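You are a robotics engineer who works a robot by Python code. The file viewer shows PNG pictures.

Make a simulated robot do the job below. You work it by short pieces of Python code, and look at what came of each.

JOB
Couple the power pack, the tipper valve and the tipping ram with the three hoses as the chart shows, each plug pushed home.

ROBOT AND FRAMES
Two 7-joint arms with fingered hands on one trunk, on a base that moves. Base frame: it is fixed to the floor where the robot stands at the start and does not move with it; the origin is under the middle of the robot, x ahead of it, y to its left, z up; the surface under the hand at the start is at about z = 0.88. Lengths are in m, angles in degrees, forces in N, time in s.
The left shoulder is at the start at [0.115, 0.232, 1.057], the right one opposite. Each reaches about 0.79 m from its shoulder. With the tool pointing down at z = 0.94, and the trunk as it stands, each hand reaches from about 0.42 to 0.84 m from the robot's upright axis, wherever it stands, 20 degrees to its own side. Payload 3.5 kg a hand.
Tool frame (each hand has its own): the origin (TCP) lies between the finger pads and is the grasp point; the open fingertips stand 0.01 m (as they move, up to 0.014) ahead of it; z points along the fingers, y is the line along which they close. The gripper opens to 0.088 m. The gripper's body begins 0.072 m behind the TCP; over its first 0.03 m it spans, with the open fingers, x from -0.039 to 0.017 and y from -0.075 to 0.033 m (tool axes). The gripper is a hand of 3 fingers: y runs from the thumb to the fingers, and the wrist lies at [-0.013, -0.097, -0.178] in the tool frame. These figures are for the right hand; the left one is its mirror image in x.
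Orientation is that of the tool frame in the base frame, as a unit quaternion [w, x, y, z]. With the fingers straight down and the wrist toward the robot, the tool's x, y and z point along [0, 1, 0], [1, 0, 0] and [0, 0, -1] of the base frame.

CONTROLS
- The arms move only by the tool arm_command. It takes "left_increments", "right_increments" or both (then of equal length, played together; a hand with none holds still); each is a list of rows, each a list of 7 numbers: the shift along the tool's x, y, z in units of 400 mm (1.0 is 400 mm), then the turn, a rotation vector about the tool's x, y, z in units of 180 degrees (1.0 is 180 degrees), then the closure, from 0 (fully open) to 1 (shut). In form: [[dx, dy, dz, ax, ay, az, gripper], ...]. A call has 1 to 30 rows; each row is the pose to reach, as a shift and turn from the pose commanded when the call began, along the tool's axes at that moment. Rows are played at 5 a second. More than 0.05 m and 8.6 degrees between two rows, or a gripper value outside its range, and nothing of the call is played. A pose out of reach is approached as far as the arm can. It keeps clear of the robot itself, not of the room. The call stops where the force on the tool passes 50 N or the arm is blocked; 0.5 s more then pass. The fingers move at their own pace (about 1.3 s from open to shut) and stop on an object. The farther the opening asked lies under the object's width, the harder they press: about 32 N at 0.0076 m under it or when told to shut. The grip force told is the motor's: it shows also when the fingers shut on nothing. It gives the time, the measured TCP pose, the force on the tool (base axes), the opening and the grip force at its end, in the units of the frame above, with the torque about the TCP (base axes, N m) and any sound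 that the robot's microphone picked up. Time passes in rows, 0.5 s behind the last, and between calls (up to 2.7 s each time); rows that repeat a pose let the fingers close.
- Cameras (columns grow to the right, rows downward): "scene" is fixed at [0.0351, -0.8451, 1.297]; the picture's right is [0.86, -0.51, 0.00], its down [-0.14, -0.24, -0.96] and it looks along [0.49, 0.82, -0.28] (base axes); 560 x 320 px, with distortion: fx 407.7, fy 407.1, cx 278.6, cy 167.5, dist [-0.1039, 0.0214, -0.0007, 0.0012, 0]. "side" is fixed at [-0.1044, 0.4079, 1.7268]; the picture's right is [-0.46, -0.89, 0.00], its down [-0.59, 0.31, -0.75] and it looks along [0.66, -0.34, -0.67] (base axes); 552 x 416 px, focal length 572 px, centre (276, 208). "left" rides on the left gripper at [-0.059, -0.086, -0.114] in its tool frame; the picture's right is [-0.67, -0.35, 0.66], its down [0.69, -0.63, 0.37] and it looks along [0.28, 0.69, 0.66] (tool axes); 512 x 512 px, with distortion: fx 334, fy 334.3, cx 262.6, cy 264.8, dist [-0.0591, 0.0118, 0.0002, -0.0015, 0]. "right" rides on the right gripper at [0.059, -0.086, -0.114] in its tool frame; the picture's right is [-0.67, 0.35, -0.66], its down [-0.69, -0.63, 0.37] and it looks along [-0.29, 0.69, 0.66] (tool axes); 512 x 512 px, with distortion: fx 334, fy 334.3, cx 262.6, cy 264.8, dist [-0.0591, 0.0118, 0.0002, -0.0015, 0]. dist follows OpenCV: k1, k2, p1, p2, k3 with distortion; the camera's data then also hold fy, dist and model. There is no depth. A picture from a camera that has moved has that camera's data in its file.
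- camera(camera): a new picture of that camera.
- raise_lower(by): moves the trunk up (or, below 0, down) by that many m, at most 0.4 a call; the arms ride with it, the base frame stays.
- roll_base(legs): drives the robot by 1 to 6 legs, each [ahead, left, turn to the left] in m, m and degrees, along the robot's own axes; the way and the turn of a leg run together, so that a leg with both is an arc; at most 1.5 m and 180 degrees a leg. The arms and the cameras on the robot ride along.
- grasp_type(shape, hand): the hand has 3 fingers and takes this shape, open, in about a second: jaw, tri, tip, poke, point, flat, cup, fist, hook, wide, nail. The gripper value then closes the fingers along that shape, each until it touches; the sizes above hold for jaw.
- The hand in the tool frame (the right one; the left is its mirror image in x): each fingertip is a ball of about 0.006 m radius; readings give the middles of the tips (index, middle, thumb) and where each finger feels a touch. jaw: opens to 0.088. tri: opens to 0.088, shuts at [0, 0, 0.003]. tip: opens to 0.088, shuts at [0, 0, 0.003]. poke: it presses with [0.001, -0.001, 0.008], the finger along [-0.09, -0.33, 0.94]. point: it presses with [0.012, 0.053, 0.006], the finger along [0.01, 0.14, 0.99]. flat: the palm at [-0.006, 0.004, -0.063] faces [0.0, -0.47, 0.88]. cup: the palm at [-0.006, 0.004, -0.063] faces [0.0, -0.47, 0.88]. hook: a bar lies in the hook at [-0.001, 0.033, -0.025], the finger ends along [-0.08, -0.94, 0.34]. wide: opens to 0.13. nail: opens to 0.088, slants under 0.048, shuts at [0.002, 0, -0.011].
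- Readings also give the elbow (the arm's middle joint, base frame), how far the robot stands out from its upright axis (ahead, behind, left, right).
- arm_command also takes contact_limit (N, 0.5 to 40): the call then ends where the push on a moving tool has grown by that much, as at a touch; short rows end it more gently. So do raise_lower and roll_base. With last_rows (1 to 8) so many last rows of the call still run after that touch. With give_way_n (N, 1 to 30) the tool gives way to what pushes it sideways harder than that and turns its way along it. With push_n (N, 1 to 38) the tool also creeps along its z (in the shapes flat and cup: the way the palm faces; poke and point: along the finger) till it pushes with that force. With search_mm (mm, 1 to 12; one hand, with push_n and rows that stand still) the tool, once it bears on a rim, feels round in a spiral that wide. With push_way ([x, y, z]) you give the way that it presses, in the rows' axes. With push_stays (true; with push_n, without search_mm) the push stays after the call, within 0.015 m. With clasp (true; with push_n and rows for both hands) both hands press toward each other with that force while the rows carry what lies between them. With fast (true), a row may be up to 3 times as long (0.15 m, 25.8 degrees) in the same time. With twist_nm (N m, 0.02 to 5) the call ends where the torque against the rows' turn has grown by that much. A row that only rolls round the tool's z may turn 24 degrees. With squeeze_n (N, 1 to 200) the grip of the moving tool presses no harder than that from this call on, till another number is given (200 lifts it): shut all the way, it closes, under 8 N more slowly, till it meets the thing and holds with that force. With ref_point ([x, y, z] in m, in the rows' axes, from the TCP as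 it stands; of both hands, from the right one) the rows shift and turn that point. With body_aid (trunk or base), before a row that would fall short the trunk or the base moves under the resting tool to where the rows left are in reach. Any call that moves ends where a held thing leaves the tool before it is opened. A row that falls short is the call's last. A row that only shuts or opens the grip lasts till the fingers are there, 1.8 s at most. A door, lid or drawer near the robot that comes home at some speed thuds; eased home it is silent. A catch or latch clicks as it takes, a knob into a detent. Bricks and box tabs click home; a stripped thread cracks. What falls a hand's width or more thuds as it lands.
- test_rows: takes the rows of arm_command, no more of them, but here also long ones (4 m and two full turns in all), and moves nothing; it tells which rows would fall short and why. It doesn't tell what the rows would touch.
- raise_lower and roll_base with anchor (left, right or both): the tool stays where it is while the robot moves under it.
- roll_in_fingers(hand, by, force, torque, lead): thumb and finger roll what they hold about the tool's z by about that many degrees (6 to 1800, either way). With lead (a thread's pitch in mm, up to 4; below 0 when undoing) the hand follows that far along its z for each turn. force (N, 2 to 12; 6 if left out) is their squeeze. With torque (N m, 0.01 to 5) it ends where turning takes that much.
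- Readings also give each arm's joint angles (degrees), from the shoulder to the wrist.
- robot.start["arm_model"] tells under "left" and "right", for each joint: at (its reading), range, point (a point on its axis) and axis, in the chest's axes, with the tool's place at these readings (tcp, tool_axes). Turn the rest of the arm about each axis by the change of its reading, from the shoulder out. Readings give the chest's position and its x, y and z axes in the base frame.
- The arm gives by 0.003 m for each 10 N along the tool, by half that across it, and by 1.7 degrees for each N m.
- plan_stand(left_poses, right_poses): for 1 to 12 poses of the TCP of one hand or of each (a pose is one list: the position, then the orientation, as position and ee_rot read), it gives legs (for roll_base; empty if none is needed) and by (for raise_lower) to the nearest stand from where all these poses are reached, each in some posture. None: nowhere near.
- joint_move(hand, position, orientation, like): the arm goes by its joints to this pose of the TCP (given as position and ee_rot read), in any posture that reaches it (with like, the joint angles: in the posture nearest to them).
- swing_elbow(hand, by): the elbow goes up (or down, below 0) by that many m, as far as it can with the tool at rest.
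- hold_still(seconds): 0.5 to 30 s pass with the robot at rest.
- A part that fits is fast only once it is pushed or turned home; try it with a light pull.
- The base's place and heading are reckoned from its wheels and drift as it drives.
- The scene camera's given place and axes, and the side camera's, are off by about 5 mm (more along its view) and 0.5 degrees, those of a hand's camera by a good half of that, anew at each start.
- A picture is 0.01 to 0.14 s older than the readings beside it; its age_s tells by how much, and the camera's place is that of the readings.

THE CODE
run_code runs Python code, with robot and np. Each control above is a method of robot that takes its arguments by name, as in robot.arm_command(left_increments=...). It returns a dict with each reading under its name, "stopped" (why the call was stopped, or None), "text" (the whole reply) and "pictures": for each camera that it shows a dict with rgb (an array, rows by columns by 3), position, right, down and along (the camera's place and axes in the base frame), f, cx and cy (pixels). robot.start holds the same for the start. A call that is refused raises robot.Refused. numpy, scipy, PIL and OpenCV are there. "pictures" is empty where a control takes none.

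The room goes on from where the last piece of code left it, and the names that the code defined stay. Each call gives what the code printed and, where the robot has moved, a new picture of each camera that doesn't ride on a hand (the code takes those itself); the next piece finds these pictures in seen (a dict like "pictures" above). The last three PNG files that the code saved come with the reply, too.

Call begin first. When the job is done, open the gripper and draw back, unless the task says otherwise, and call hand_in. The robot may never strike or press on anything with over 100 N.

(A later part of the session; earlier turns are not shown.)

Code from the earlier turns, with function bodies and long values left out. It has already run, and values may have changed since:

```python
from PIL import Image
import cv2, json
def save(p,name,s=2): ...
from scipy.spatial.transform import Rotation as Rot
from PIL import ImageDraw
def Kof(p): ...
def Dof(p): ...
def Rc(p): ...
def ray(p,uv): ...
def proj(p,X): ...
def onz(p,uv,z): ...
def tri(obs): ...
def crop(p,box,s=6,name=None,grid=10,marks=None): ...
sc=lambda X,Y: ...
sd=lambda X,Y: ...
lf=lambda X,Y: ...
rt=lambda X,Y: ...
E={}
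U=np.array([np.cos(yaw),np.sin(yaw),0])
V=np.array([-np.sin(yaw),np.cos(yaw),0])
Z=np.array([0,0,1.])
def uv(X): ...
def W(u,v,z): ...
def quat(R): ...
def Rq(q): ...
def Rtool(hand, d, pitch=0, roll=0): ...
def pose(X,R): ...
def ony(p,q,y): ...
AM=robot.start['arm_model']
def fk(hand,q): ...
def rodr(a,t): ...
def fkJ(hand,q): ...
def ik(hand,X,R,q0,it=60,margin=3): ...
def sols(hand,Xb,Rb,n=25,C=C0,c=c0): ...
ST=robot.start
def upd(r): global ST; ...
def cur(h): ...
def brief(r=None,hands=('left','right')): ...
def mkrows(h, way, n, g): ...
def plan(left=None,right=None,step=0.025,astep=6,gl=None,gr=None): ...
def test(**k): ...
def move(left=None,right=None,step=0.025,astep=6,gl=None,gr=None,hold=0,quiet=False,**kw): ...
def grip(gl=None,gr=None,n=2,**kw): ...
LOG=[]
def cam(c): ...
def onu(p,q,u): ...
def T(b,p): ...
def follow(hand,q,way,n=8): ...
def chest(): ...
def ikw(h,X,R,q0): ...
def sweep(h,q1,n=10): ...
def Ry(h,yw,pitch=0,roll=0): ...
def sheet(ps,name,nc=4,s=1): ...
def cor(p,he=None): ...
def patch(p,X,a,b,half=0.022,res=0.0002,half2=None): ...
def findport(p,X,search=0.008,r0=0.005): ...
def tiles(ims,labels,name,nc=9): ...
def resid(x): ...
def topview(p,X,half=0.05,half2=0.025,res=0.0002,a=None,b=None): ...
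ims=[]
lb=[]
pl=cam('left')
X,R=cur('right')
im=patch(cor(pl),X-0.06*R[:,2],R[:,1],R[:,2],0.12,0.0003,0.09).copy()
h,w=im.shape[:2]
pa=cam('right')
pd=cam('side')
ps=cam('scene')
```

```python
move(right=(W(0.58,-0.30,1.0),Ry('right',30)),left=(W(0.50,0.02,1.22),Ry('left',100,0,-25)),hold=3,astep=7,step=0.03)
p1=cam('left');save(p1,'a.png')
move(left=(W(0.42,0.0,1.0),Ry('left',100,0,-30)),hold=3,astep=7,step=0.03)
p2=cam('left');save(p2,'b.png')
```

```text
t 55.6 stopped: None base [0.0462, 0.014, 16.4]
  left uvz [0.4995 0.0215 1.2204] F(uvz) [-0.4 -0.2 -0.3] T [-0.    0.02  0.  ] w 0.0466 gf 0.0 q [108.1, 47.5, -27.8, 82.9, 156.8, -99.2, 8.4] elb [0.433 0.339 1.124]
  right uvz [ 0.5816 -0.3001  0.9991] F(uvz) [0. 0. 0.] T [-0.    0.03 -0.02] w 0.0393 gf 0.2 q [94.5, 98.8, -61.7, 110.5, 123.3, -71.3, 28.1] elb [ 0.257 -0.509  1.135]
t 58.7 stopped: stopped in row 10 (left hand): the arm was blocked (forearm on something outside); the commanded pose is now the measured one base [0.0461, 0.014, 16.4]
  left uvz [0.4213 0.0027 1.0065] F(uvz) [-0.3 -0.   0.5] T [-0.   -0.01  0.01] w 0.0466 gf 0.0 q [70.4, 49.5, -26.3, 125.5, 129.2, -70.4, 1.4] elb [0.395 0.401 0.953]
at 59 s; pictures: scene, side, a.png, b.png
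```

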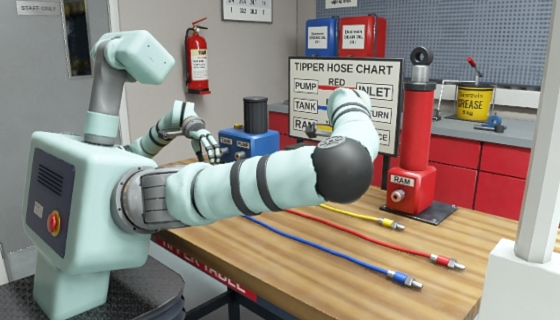

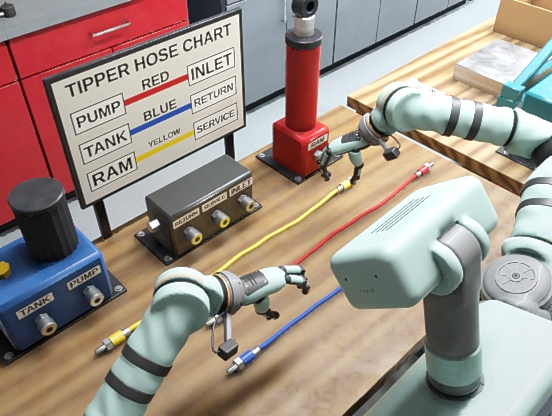

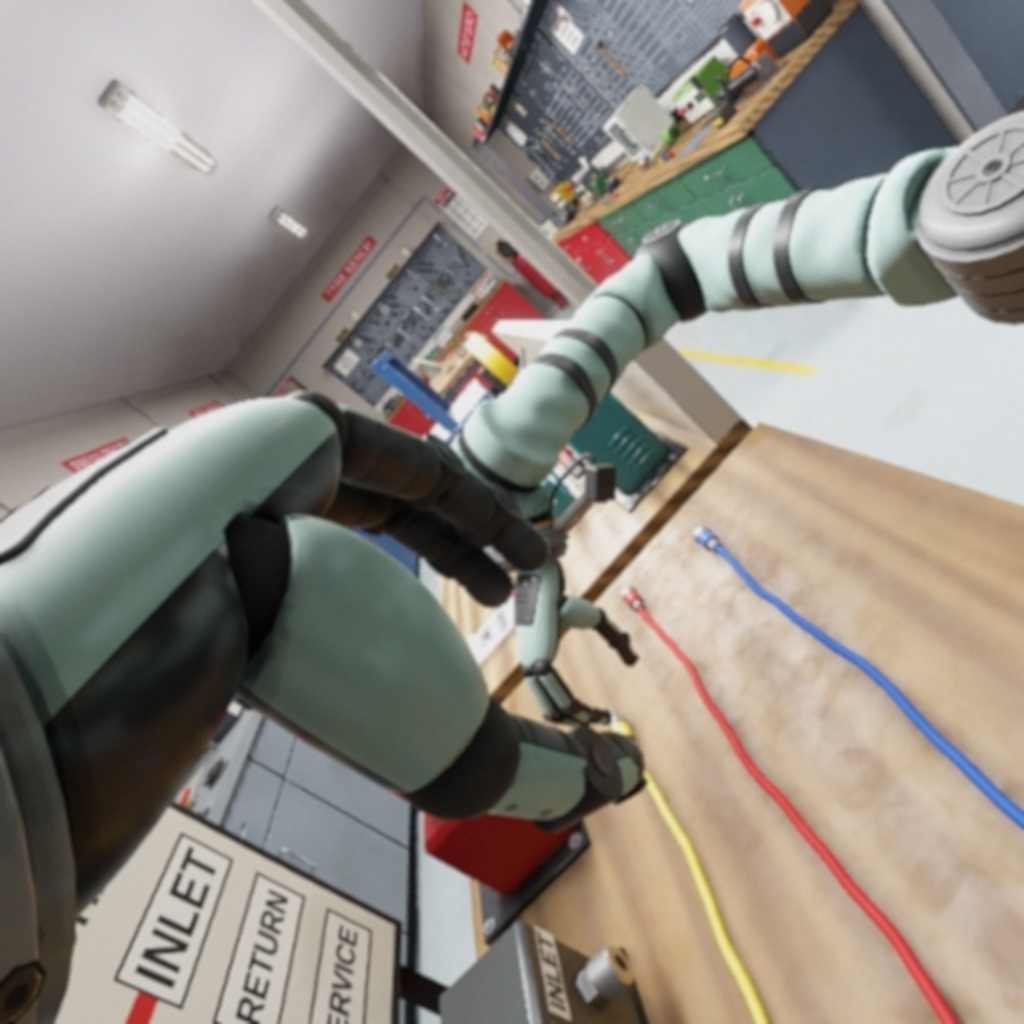

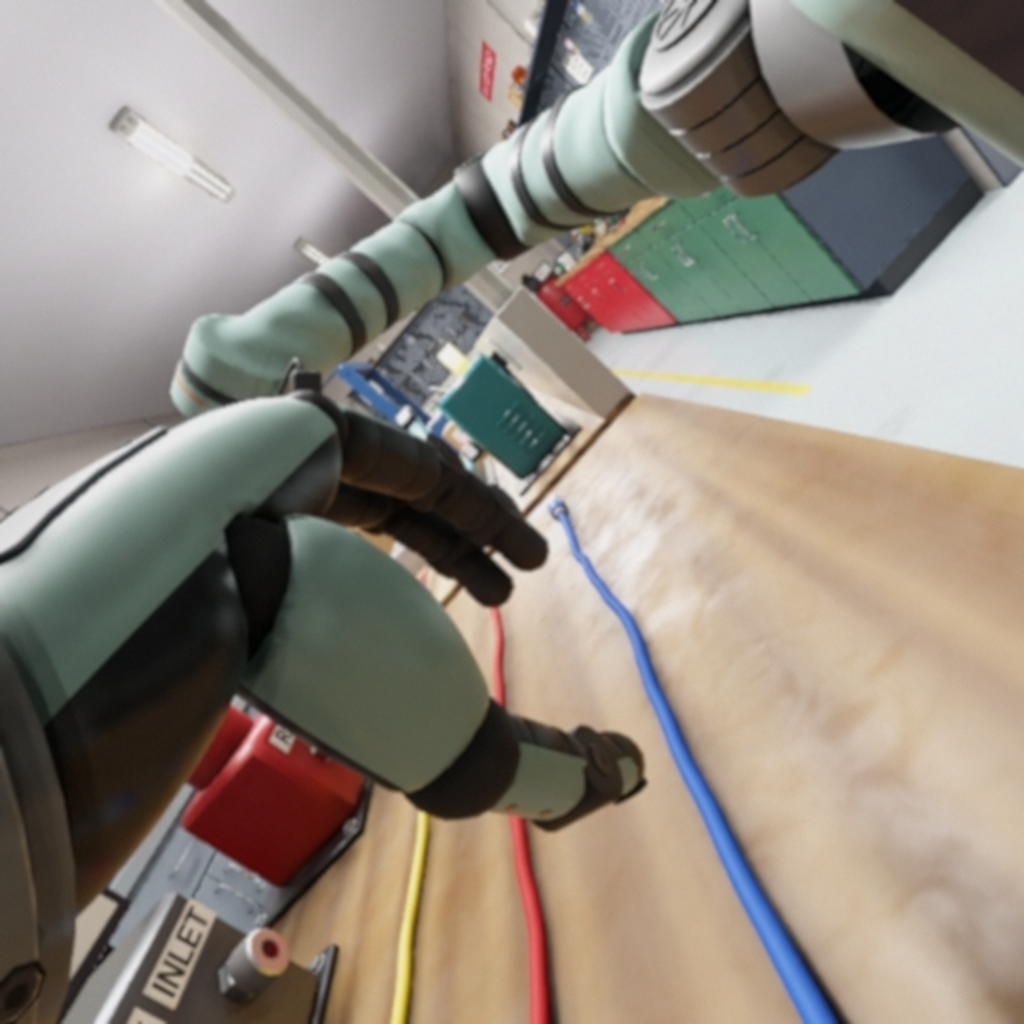

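```python
def predict(h,way,n=6):
    way=way if isinstance(way,list) else [way]
    C,c=chest();q=np.array(ST[h+'_joint angles'],float);Xa,Ra=cur(h);els=[];mg=[];rg=np.array(AM[h]['range']);es=[]
    for Xb,Rb in way:
        rv=Rot.from_matrix(Ra.T@Rb).as_rotvec()
        for i in range(1,n+1):
            X=Xa+(Xb-Xa)*i/n;R=Ra@Rot.from_rotvec(rv*i/n).as_matrix()
            q,e,pts=ik(h,C.T@(X-c),C.T@R,q,it=30);els.append(uv(C@pts[3]+c));mg.append(np.minimum(q-rg[:,0],rg[:,1]-q).min());es.append(e)
        Xa,Ra=Xb,Rb
    els=np.array(els);print(h,'pred elbow min',els.min(0).round(3),'max',els.max(0).round(3),'margin',round(min(mg)),'err',round(max(es),4),'q',q.round())
    return els
X,R=cur('left')
tg=(X+0.06*Z,Ry('left',95,0,-15));predict('left',tg)
move(left=tg,step=0.015);
r=upd(robot.swing_elbow(hand='left',by=0.08));brief(r,['left'])
a=lambda X,Y:(cor(p1),(X/2-.5,Y/2-.5));b=lambda X,Y:(cor(p2),(X/2-.5,Y/2-.5))
for n,o in dict(blocktop=[b(521,288),(ps,(497,238))],blockbase=[a(742,420),b(632,392)],blockbase2=[a(718,443),b(604,420)],tealtop=[b(481,353),(pa,(986/2,958/2))],tealbot=[b(567,433),a(672,450),(pa,(773/2,984/2))]).items():
    X,e=tri(o);print(n,uv(X),e)
for q in [b(165,0),b(190,0),b(390,220),b(418,198),b(497,312),b(514,290),a(255,0),a(300,0),a(570,305),a(590,285)]:
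    o,d=ray(*q);print([uv(o+d*(v-o@V)/(d@V)).round(3) for v in (-0.7,-0.75)])
```

```text
left pred elbow min [0.401 0.385 0.972] max [0.421 0.399 1.064] margin 19 err 0.0 q [ 93.  54. -34. 120. 136. -80.  19.]
t 60.3 stopped: None base [0.0462, 0.014, 16.4]
  left uvz [0.4221 0.0027 1.0673] F(uvz) [0.1 0.1 0.2] T [ 0.05 -0.02  0.  ] w 0.0466 gf 0.1 q [94.0, 54.6, -34.3, 120.3, 135.5, -79.8, 19.0] elb [0.418 0.385 1.067]
t 61.4 stopped: None base [0.0463, 0.014, 16.4]
  left uvz [0.4218 0.0028 1.0672] F(uvz) [-0.5 -0.3 -0.3] T [-0.02 -0.03  0.03] w 0.0466 gf 0.0 q [110.5, 67.3, -57.6, 121.1, 143.7, -59.6, 1.2] elb [0.385 0.417 1.145]
blocktop [ 0.2758 -0.7218  1.077 ] [0.0125, 0.0125]
blockbase [ 0.2708 -0.7058  0.8766] [0.0006, 0.0006]
blockbase2 [ 0.3186 -0.7039  0.8805] [0.0018, 0.0018]
tealtop [ 0.3597 -0.7987  1.0497] [0.0009, 0.0009]
tealbot [ 0.3602 -0.7934  0.8871] [0.0015, 0.0031, 0.0016]
[array([ 0.31 , -0.7  ,  1.551]), array([ 0.305, -0.75 ,  1.58 ])]
[array([ 0.292, -0.7  ,  1.532]), array([ 0.286, -0.75 ,  1.559])]
[array([ 0.32 , -0.7  ,  1.229]), array([ 0.316, -0.75 ,  1.239])]
[array([ 0.28 , -0.7  ,  1.221]), array([ 0.274, -0.75 ,  1.23 ])]
[array([ 0.314, -0.7  ,  1.068]), array([ 0.31 , -0.75 ,  1.069])]
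[array([ 0.281, -0.7  ,  1.07 ]), array([ 0.275, -0.75 ,  1.07 ])]
[array([ 0.321, -0.7  ,  1.629]), array([ 0.312, -0.75 ,  1.648])]
[array([ 0.288, -0.7  ,  1.595]), array([ 0.278, -0.75 ,  1.613])]
[array([ 0.325, -0.7  ,  1.161]), array([ 0.316, -0.75 ,  1.153])]
[array([ 0.29 , -0.7  ,  1.158]), array([ 0.28, -0.75,  1.15])]
at 61 s; pictures: scene, side
```

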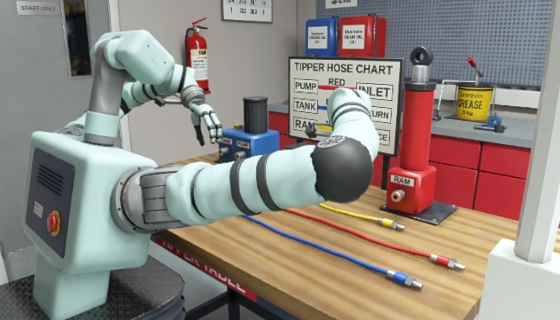

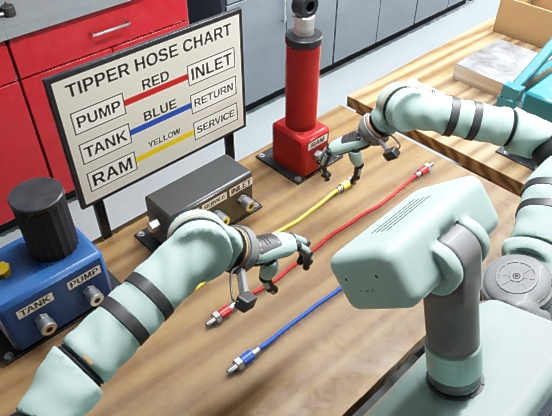

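```python
print(ST['stands out'])
def safe(left=None,right=None,zmin=1.0,vmin=-0.605):
    ok=True
    for h,w in dict(left=left,right=right).items():
        if w is None: continue
        e=predict(h,w)
        if e[:,2].min()<zmin or e[:,1].min()<vmin: ok=False;print('UNSAFE',h)
    return ok
def go(left=None,right=None,**k):
    if safe(left,right): return move(left=left,right=right,**k)
    raise RuntimeError('unsafe')
go(left=(W(0.54,0.12,1.02),Ry('left',0)),astep=7)
r=upd(robot.roll_base(legs=[[0,-0.06,0]]));brief();print(ST['stands out'])
safe(left=[(W(0.55,0.04,0.96),Ry('left',0)),(W(0.55,0.04,0.893),Ry('left',0))],right=[(W(0.55,-0.574,0.96),Ry('right',0)),(W(0.55,-0.574,0.893),Ry('right',0))])
```

```text
[0.59, 0.253, 0.477, 0.582]
left pred elbow min [0.332 0.401 1.16 ] max [0.361 0.439 1.227] margin 15 err 0.0003 q [139.  71. -96. 123. 111. -87. 109.]
t 64.8 stopped: None base [0.0462, 0.014, 16.4]
  left uvz [0.5409 0.1193 1.0206] F(uvz) [ 0.1 -0.5 -0.3] T [ 0.    0.   -0.02] w 0.0466 gf 0.1 q [137.1, 70.4, -93.3, 123.1, 111.3, -89.3, 109.5] elb [0.342 0.403 1.226]
t 66.3 stopped: None base [0.0607, -0.042, 17.0]
  left uvz [0.5408 0.0605 1.0201] F(uvz) [ 0.   0.4 -0.3] T [ 0.02 -0.02 -0.01] w 0.0466 gf 0.1 q [137.0, 70.5, -93.2, 123.3, 111.2, -89.2, 109.5] elb [0.347 0.343 1.224]
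  right uvz [ 0.5815 -0.3605  0.9986] F(uvz) [0.8 0.9 1.2] T [-0.01  0.   -0.01] w 0.0393 gf 0.0 q [95.0, 98.8, -62.3, 110.5, 123.2, -71.2, 28.1] elb [ 0.259 -0.571  1.132]
[0.59, 0.252, 0.468, 0.582]
left pred elbow min [0.352 0.317 1.17 ] max [0.399 0.339 1.221] margin 18 err 0.0003 q [122.  61. -99. 126.  87. -83. 123.]
right pred elbow min [ 0.166 -0.583  1.134] max [ 0.238 -0.576  1.149] margin 29 err 0.0002 q [ 79. 116. -78. 103. 114. -43.  19.]
at 66 s; pictures: scene, side
```

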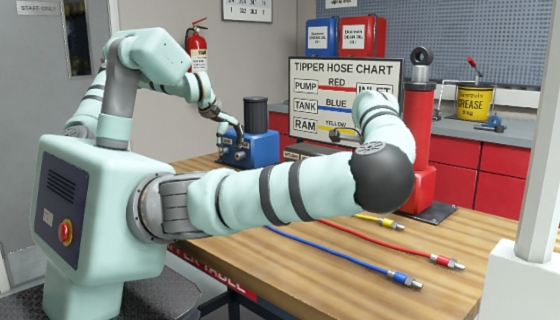

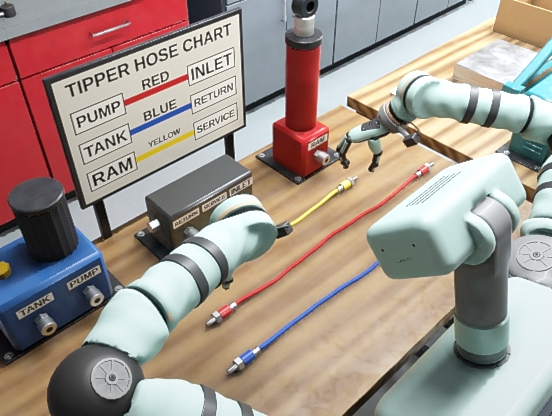

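```python
go(left=(W(0.53,0.075,0.97),Ry('left',0)),right=(W(0.53,-0.585,0.97),Ry('right',0)),gl=0.5,gr=0.5,hold=3)
pl=cam('left');pr=cam('right');sheet([pl,pr],'a.png',2,1.5)
ZP=0.892
tiles([topview(pl,W(0.55,0.04,ZP)),topview(pr,W(0.55,-0.574,ZP))],['rL','rR'],'c.png',2)
```

```text
left pred elbow min [0.347 0.345 1.203] max [0.349 0.357 1.22 ] margin 14 err 0.0003 q [131.  73. -96. 130. 101. -86. 113.]
right pred elbow min [ 0.147 -0.581  1.135] max [ 0.235 -0.576  1.156] margin 26 err 0.0 q [ 85. 121. -72. 101. 125. -58.  17.]
t 69.6 stopped: None base [0.0606, -0.0418, 17.1]
  left uvz [0.5314 0.0741 0.9693] F(uvz) [0.4 1.1 0.8] T [-0.01  0.    0.  ] w 0.0442 gf 0.0 q [131.3, 72.8, -95.2, 130.5, 101.6, -86.2, 114.2] elb [0.347 0.358 1.204]
  right uvz [ 0.5303 -0.5845  0.9696] F(uvz) [ 0.3 -0.4  0.2] T [-0.02 -0.   -0.02] w 0.0432 gf 0.1 q [81.6, 122.1, -69.8, 101.1, 125.9, -57.2, 16.8] elb [ 0.145 -0.571  1.161]
at 70 s; pictures: scene, side, a.png, c.png
```

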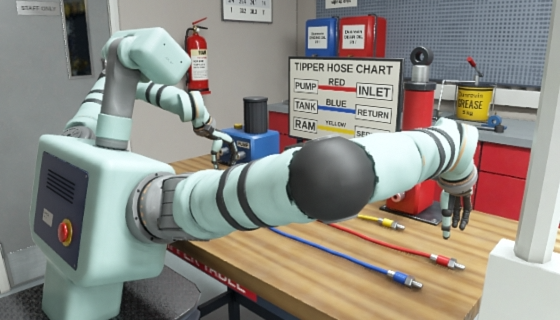

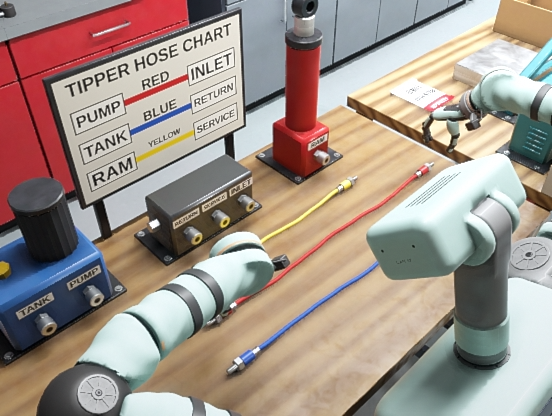

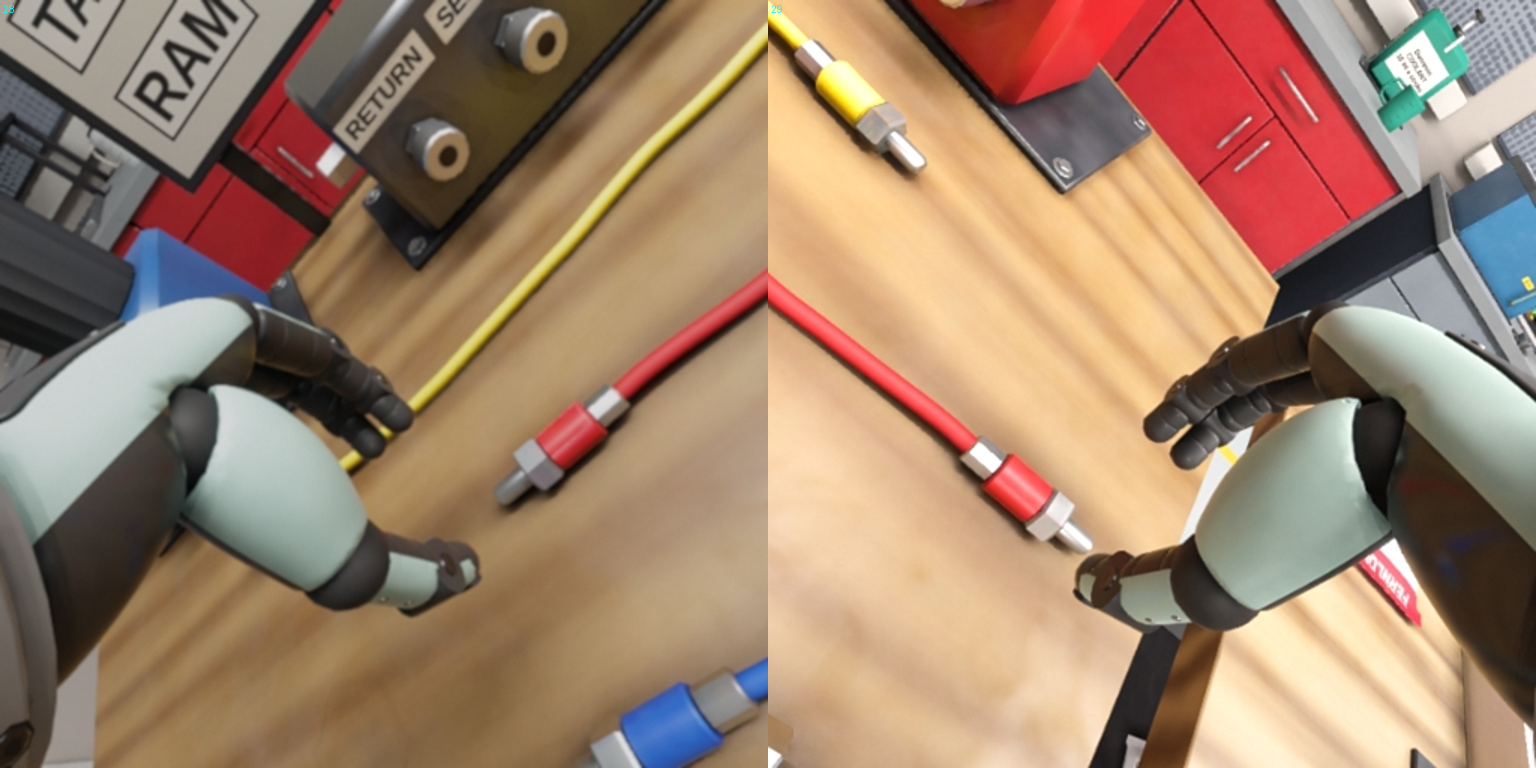

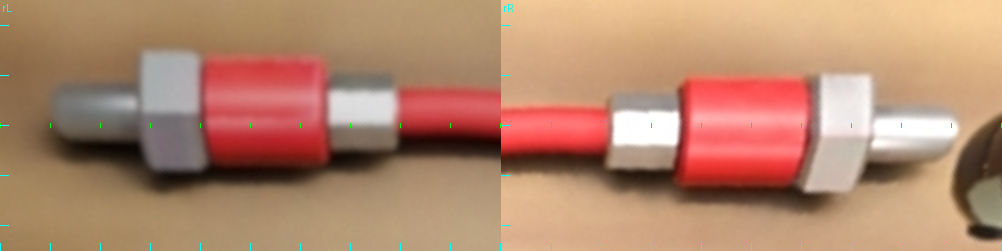

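```python
gL=W(0.5528,0.035,0);gR=W(0.5486,-0.5708,0)
go(left=[(gL+0.93*Z,Ry('left',0)),(gL+0.905*Z,Ry('left',0))],right=[(gR+0.93*Z,Ry('right',0)),(gR+0.905*Z,Ry('right',0))],step=0.012,hold=2)
r=move(left=(gL+0.885*Z,Ry('left',0)),step=0.0015,contact_limit=2.5);print(r['text'][:900])
X,R=cur('left');move(left=(X+0.004*Z,R))
r=move(right=(gR+0.885*Z,Ry('right',0)),step=0.0015,contact_limit=2.5)
X,R=cur('right');move(right=(X+0.004*Z,R))
pl=cam('left');pr=cam('right');sheet([pl,pr],'a.png',2,1.5)
```

```text
left pred elbow min [0.357 0.314 1.175] max [0.398 0.349 1.201] margin 15 err 0.0002 q [123.  61. -98. 125.  89. -83. 122.]
right pred elbow min [ 0.15  -0.582  1.146] max [ 0.171 -0.578  1.157] margin 26 err 0.0002 q [ 77. 116. -74. 103. 115. -45.  20.]
t 71.8 stopped: None base [0.0606, -0.0418, 17.1]
  left uvz [0.5501 0.0342 0.9053] F(uvz) [ 0.4  1.1 -0.5] T [-0.   -0.01  0.01] w 0.0442 gf 0.1 q [123.7, 60.8, -97.7, 125.8, 90.1, -84.2, 122.6] elb [0.397 0.316 1.178]
  right uvz [ 0.5486 -0.5692  0.9072] F(uvz) [ 0.3 -0.5 -0.1] T [ 0.02 -0.02  0.03] w 0.0432 gf 0.1 q [76.4, 117.5, -73.5, 103.6, 116.1, -44.6, 19.1] elb [ 0.169 -0.578  1.152]
t 75.0 stopped: stopped in row 14 (left hand): the force on the tool changed by as much as was asked; the commanded pose now lies on the row's line, as far along as the tool got base [0.0606, -0.0418, 17.1]
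  left uvz [0.5551 0.0353 0.8903] F(uvz) [-0.1 -0.1  2.1] T [-0.02 -0.02  0.  ] w 0.044 gf 0.0 q [121.4, 60.0, -98.3, 125.4, 87.0, -83.6, 123.3] elb [0.403 0.317 1.165]
time_s: 75.0
left_position: [0.5229, 0.1897, 0.8903]
left_ee_rot: [-0.001, 0.6, 0.8, 0.001]
left_wrist_force: [-0.1, -0.1, 2.1]
left_ft_torque: [-0.01, -0.02, 0.0]
left_gripper_width: 0.044
left_gripper_force: 0.0
left_shape: jaw
left_fingertips: [[-0.0052, 0.0281, 0.0032], [0.0086, 0.0281, 0.0031], [-0.0001, -0.0289, 0.0016]]
left_touch: [-, [0.0057, 0.0278, 0.0102], [-0.003, -0.0311, 0.0104]]
left_joint angles: [121.4, 60.0, -98.3, 125.4, 87.0, -83.6, 123.3]
left_elbow: [0.2977, 0.417, 1.1652]
right_position: [0.6866, -0.3923, 0.9071]
right_ee_rot: [-0.001, 0.6, 0.8, 0.002]
right_wrist_force: [0.8, 0.2, 0.2]
right_ft_torque: [-0.01, -0.02, 0.03]
right_gripper_width: 0.0432
right_gripper_force: 0.1
right_shape: jaw
right_fingertips: [[0.0049, 0.0278, 0.0031], [-0.009, 0.0273, 0.0031], [-0.0005, -0.0285, 0.0019]]
right_joint angles: [76.4, 117.5, -73.5, 103.6, 116.1, -44.6, 19.1]
right_e
t 76.3 stopped: None base [0.0606, -0.0418, 17.1]
  left uvz [0.5531 0.0351 0.8936] F(uvz) [-0.8 -0.5 -0.3] T [-0.03 -0.01  0.01] w 0.0441 gf 0.0 q [121.9, 60.4, -98.1, 125.6, 87.8, -83.8, 123.1] elb [0.402 0.315 1.168]
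t 79.5 stopped: stopped in row 14 (right hand): the force on the tool changed by as much as was asked; the commanded pose now lies on the row's line, as far along as the tool got base [0.0606, -0.0418, 17.1]
  right uvz [ 0.5477 -0.57    0.8893] F(uvz) [ 0.   0.7 -0.1] T [-0.03 -0.02  0.01] w 0.0433 gf 0.0 q [74.8, 116.7, -74.7, 103.8, 114.1, -41.3, 18.7] elb [ 0.168 -0.58   1.149]
t 80.1 stopped: None base [0.0606, -0.0418, 17.1]
  right uvz [ 0.5468 -0.5703  0.8939] F(uvz) [ 0.   0.1 -0.2] T [-0.05  0.   -0.03] w 0.0442 gf 0.1 q [75.0, 117.0, -74.4, 103.9, 114.5, -41.9, 18.8] elb [ 0.17  -0.581  1.145]
at 80 s; pictures: scene, side, a.png
```

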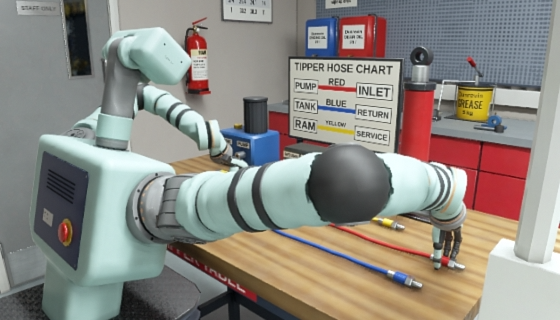

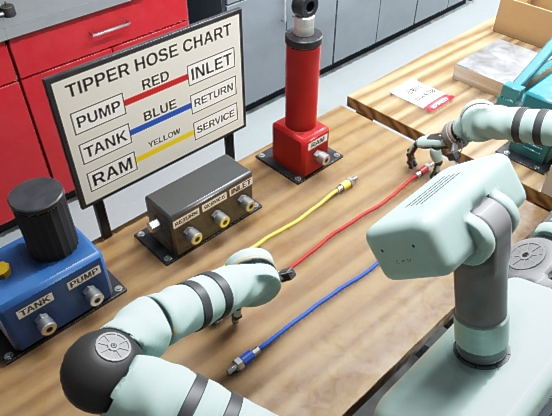

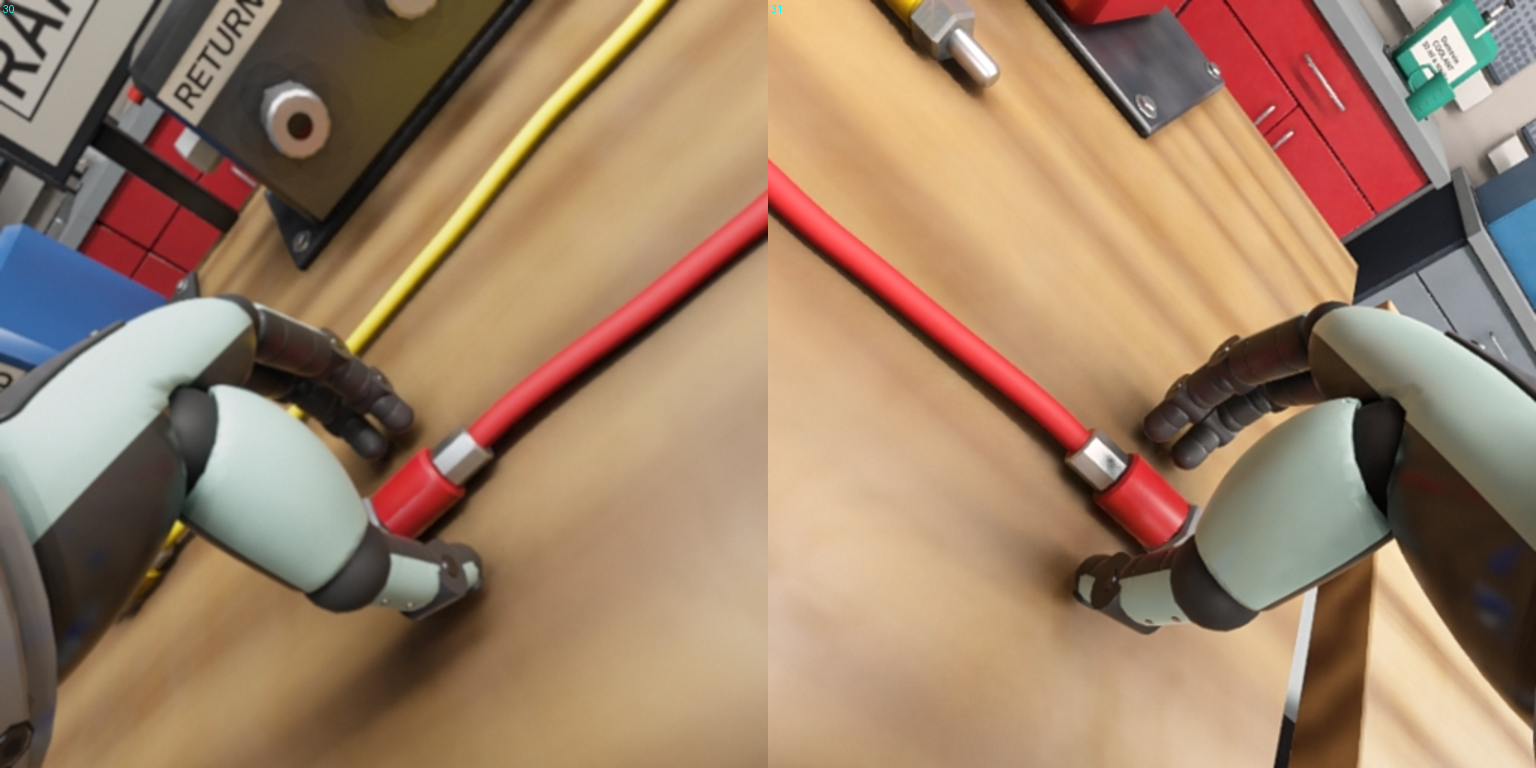

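```python
ZP=0.890
# plug model along axis d from body centre: (s0,s1,r)
SEG=[(0.024,0.042,0.0048),(0.0125,0.024,0.0108),(-0.012,0.0125,0.0093),(-0.0258,-0.012,0.0070)]
def basis(d):
    a=np.cross(d,Z);a/=np.linalg.norm(a);return a,np.cross(a,d)
def hull(p,Xc,d,seg,n=48):
    a,b=basis(d);th=np.linspace(0,2*np.pi,n,endpoint=False);c=np.outer(np.cos(th),a)+np.outer(np.sin(th),b)
    pts=proj(p,np.vstack([Xc+s*d+seg[2]*c for s in seg[:2]]))
    return cv2.convexHull(pts.astype(np.float32))[:,0]
def overlay(p,Xc,d,half=50,s=6,extra=None,draw=True):
    q=cor(p);u=proj(q,Xc+0.008*d);x0=int(u[0])-half;y0=int(u[1])-half
    im=crop(p,(x0,y0,x0+2*half,y0+2*half),s,grid=10);dr=ImageDraw.Draw(im)
    if draw:
      for seg in SEG:
        h=(hull(q,Xc,d,seg)-[x0,y0]+.5)*s;dr.line([tuple(v) for v in h]+[tuple(h[0])],fill=(0,255,0),width=1)
    if extra is not None:
        for e in np.atleast_2d(extra):
            X,Y=(proj(q,e)-[x0,y0]+.5)*s;dr.line([(X-5,Y),(X+5,Y)],fill=(255,0,255));dr.line([(X,Y-5),(X,Y+5)],fill=(255,0,255))
    return np.array(im)
tiles([overlay(pl,W(0.5538,0.037,ZP),V,60,5,pl['X']),overlay(pr,W(0.5496,-0.5728,ZP),-V,60,5,pr['X'])],['L','R'],'c.png',2)
```

```text
at 80 s; pictures: c.png
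```

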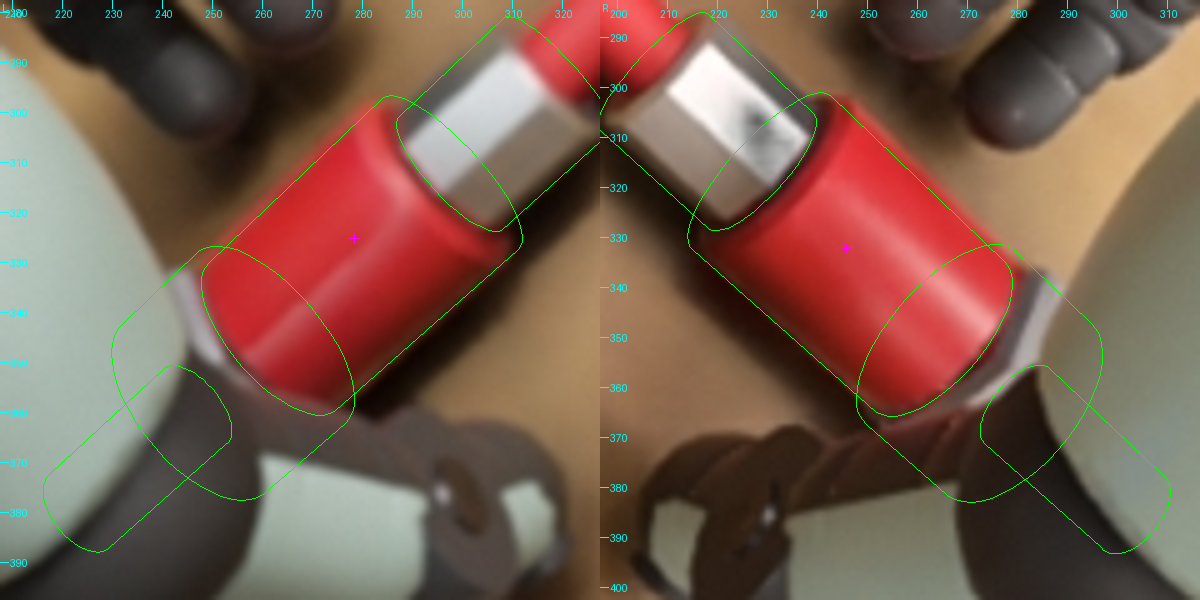

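```python
def nudge(left=None,right=None,**k):
    a={}
    for h,d in dict(left=left,right=right).items():
        if d is not None: X,R=cur(h);a[h]=(X+W(*d),R)
    return move(**a,**k)
def touch():
    for h in ['left','right']: print(h,'w',ST[h+'_gripper_width'],'gf',ST[h+'_gripper_force'],'tips',ST[h+'_fingertips'],'touch',ST.get(h+'_touch'))
nudge(left=(0.0007,0,-0.0017),right=(0.003,-0.0005,-0.0019),hold=2)
r=grip(gl=1,gr=1,n=4);brief();touch()
nudge(left=(0,-0.003,0.03),right=(0,0.003,0.03),step=0.008,hold=2);touch()
pl=cam('left');pr=cam('right');sheet([pl,pr],'a.png',2,1.5)
```

```text
t 80.7 stopped: None base [0.0606, -0.0418, 17.1]
  left uvz [0.5532 0.0368 0.892 ] F(uvz) [-0.6 -0.4 -0.6] T [ 0.   -0.02 -0.02] w 0.0441 gf 0.1 q [121.7, 60.4, -98.2, 125.7, 87.4, -83.7, 123.2] elb [0.4   0.316 1.168]
  right uvz [ 0.5507 -0.571   0.8918] F(uvz) [-0.3  0.4 -0.3] T [-0.01  0.02  0.02] w 0.0442 gf 0.0 q [74.9, 116.4, -74.4, 103.2, 114.5, -41.9, 18.6] elb [ 0.171 -0.577  1.15 ]
t 83.1 stopped: None base [0.0606, -0.0418, 17.1]
  left uvz [0.5532 0.0369 0.892 ] F(uvz) [ 0.1 -0.6 -0.4] T [-0.02 -0.04 -0.01] w 0.0097 gf 31.9 q [121.7, 60.4, -98.2, 125.6, 87.4, -83.7, 123.2] elb [0.4   0.316 1.168]
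  right uvz [ 0.5505 -0.5708  0.892 ] F(uvz) [-0.3  0.2  1. ] T [ 0.01  0.01 -0.02] w 0.0096 gf 31.6 q [74.9, 116.4, -74.4, 103.2, 114.6, -41.9, 18.6] elb [ 0.171 -0.577  1.15 ]
left w 0.0097 gf 31.9 tips [[-0.0055, 0.0103, 0.0035], [0.0126, 0.0089, 0.0018], [-0.001, -0.0152, 0.0016]] touch [[-0.0067, 0.0079, 0.0032], [0.0122, 0.0059, 0.0032], [-0.0007, -0.0117, 0.0022]]
right w 0.0096 gf 31.6 tips [[0.0045, 0.0096, 0.0033], [-0.0099, 0.0109, 0.0035], [0.0005, -0.0137, 0.0021]] touch [[0.0048, 0.0079, 0.0028], [-0.0101, 0.0081, 0.0029], [0.0001, -0.0114, 0.0027]]
t 84.6 stopped: None base [0.0606, -0.0418, 17.1]
  left uvz [0.5529 0.033  0.9216] F(uvz) [-0.6 -0.9 -0.6] T [-0.02 -0.01  0.02] w 0.0086 gf 32.1 q [125.2, 61.2, -96.6, 124.6, 93.1, -84.8, 120.7] elb [0.394 0.316 1.185]
  right uvz [ 0.5509 -0.5675  0.921 ] F(uvz) [ 0.1  0.9 -1.2] T [0.01 0.02 0.06] w 0.0094 gf 31.9 q [76.7, 117.7, -71.1, 103.1, 117.6, -47.8, 20.0] elb [ 0.166 -0.579  1.153]
left w 0.0086 gf 32.1 tips [[-0.0038, 0.0091, 0.0029], [0.011, 0.011, 0.0043], [0.0034, -0.0154, 0.0024]] touch [[-0.004, 0.0077, 0.0026], [0.0112, 0.0081, 0.0036], [0.0037, -0.0114, 0.0018]]
right w 0.0094 gf 31.9 tips [[0.0045, 0.0096, 0.0033], [-0.0099, 0.0109, 0.0014], [-0.0006, -0.0144, 0.002]] touch [[0.0046, 0.0077, 0.0022], [-0.0096, 0.0077, 0.0024], [-0.0001, -0.0109, 0.0025]]
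at 85 s; pictures: scene, side, a.png
```

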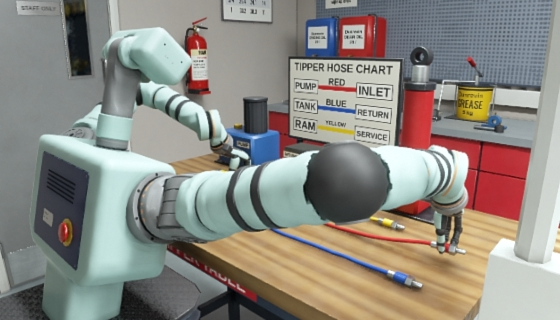

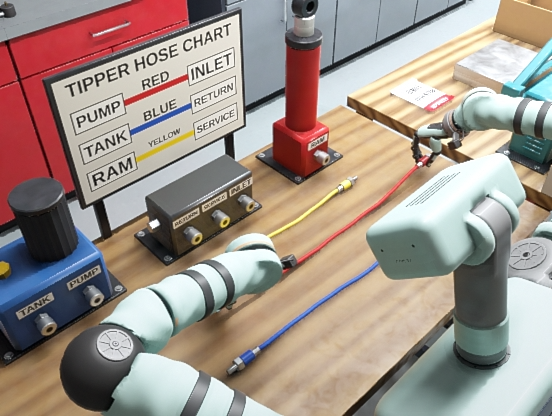

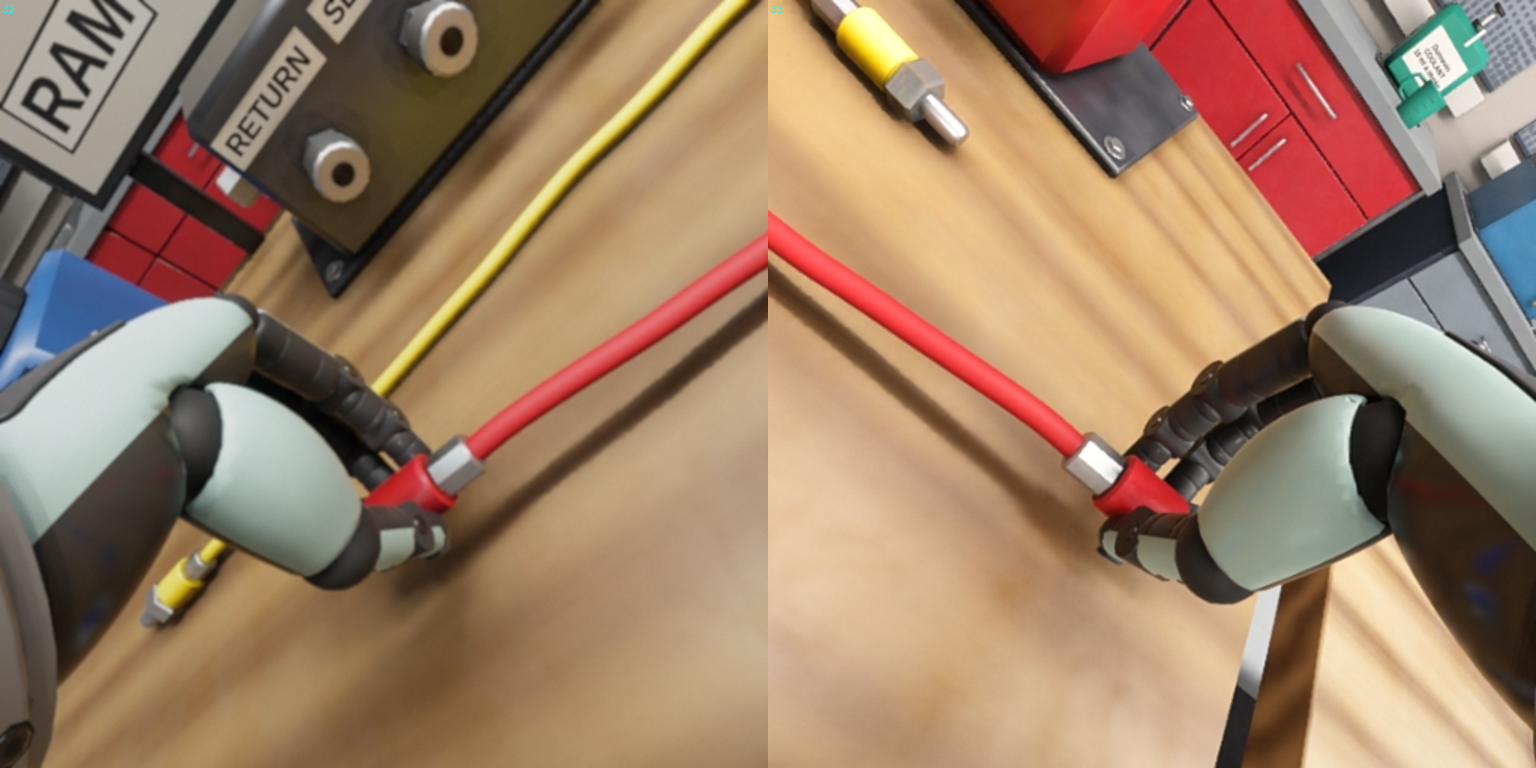

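```python
XL,RL=cur('left');XR,RR=cur('right')
go(left=[(XL+W(0,0,0.07),RL),(XL+W(0,0.2,0.07),RL)],right=[(XR+W(0,0,0.07),RR),(XR+W(0,0.2,0.07),RR)],step=0.02,hold=2);touch()
```

```text
left pred elbow min [0.245 0.314 1.163] max [0.391 0.441 1.214] margin 18 err 0.0003 q [123. 100. -92. 124. 104. -78.  77.]
right pred elbow min [ 0.166 -0.581  1.13 ] max [ 0.245 -0.575  1.153] margin 20 err 0.0003 q [ 87. 101. -52. 124. 108. -84.  76.]
t 89.2 stopped: None base [0.0606, -0.0418, 17.1]
  left uvz [0.5567 0.2329 0.9932] F(uvz) [-0.4 -0.5 -0.5] T [ 0.02 -0.04  0.01] w 0.009 gf 31.7 q [121.5, 99.0, -90.2, 124.1, 104.5, -78.1, 77.3] elb [0.248 0.441 1.164]
  right uvz [ 0.5516 -0.3695  0.991 ] F(uvz) [ 0.3  0.7 -1.2] T [ 0.02  0.01 -0.05] w 0.0093 gf 31.9 q [84.7, 101.5, -50.1, 123.9, 107.4, -83.8, 75.4] elb [ 0.241 -0.574  1.137]
left w 0.009 gf 31.7 tips [[-0.0035, 0.0102, 0.003], [0.0105, 0.0108, 0.003], [0.0032, -0.0149, 0.0022]] touch [[-0.0039, 0.0072, 0.003], [0.011, 0.0079, 0.0023], [0.0032, -0.0125, 0.0027]]
right w 0.0093 gf 31.9 tips [[0.0045, 0.0096, 0.0033], [-0.0103, 0.0106, 0.0031], [-0.0006, -0.0144, 0.002]] touch [[0.0055, 0.0081, 0.0036], [-0.0107, 0.0084, 0.0035], [0.0004, -0.011, 0.0019]]
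at 89 s; pictures: scene, side
```

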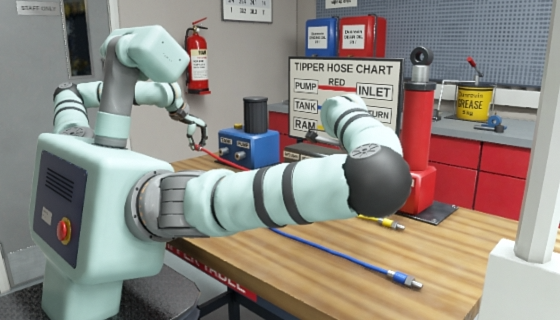

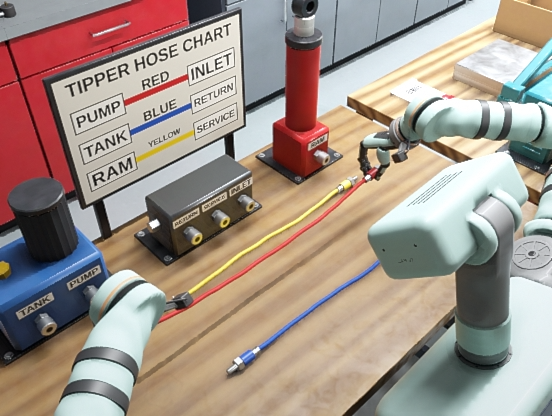

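```python
r=upd(robot.roll_base(legs=[[-0.2,0,-0.6]]));brief()
XL,RL=cur('left');XR,RR=cur('right')
vl=uv(XL)[1];vr=uv(XR)[1]
go(left=(W(0.352,vl+0.002,0.91),Ry('left',0)),right=(W(0.352,vr-0.002,0.91),Ry('right',0)),step=0.015,hold=2);touch()
pl=cam('left');pr=cam('right');sheet([pl,pr],'a.png',2,1.5)
```

```text
t 91.4 stopped: None base [-0.133, -0.0995, 16.0]
  left uvz [0.3575 0.2273 0.991 ] F(uvz) [ 0.1 -0.4 -1.1] T [0.03 0.   0.  ] w 0.0089 gf 32.1 q [121.3, 99.0, -90.2, 124.1, 104.4, -78.0, 77.2] elb [0.053 0.441 1.164]
  right uvz [ 0.3474 -0.3747  0.9917] F(uvz) [-0.1  0.6  0.2] T [-0.01 -0.01 -0.01] w 0.0092 gf 31.6 q [84.7, 101.4, -50.1, 123.9, 107.4, -83.9, 75.5] elb [ 0.033 -0.574  1.133]
left pred elbow min [0.053 0.441 1.146] max [0.059 0.444 1.161] margin 15 err 0.0 q [111.  98. -95. 129.  86. -67.  84.]
right pred elbow min [ 0.037 -0.58   1.111] max [ 0.041 -0.577  1.128] margin 18 err 0.0 q [ 75.  99. -55. 126.  90. -72.  77.]
t 93.2 stopped: None base [-0.1328, -0.0994, 16.0]
  left uvz [0.3518 0.2304 0.911 ] F(uvz) [-0.6 -1.1 -0.4] T [-0.01 -0.01  0.01] w 0.009 gf 32.0 q [110.3, 98.7, -93.5, 129.6, 86.6, -68.1, 84.0] elb [0.057 0.446 1.149]
  right uvz [ 0.3509 -0.3737  0.909 ] F(uvz) [ 0.   1.1 -0.5] T [-0.01  0.01 -0.03] w 0.0087 gf 32.1 q [74.1, 99.6, -54.1, 127.3, 90.2, -71.9, 77.8] elb [ 0.037 -0.576  1.113]
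left w 0.009 gf 32.0 tips [[-0.0035, 0.0102, 0.003], [0.0119, 0.0085, 0.0028], [-0.0004, -0.0152, 0.002]] touch [[-0.0052, 0.0085, 0.0038], [0.0112, 0.0057, 0.0028], [0.0016, -0.0116, 0.0027]]
right w 0.0087 gf 32.1 tips [[0.0037, 0.0093, 0.0039], [-0.0084, 0.0119, 0.0028], [-0.0008, -0.0147, 0.0022]] touch [[0.0037, 0.0079, 0.0025], [-0.0075, 0.008, 0.0033], [-0.0012, -0.0114, 0.0014]]
at 93 s; pictures: scene, side, a.png
```

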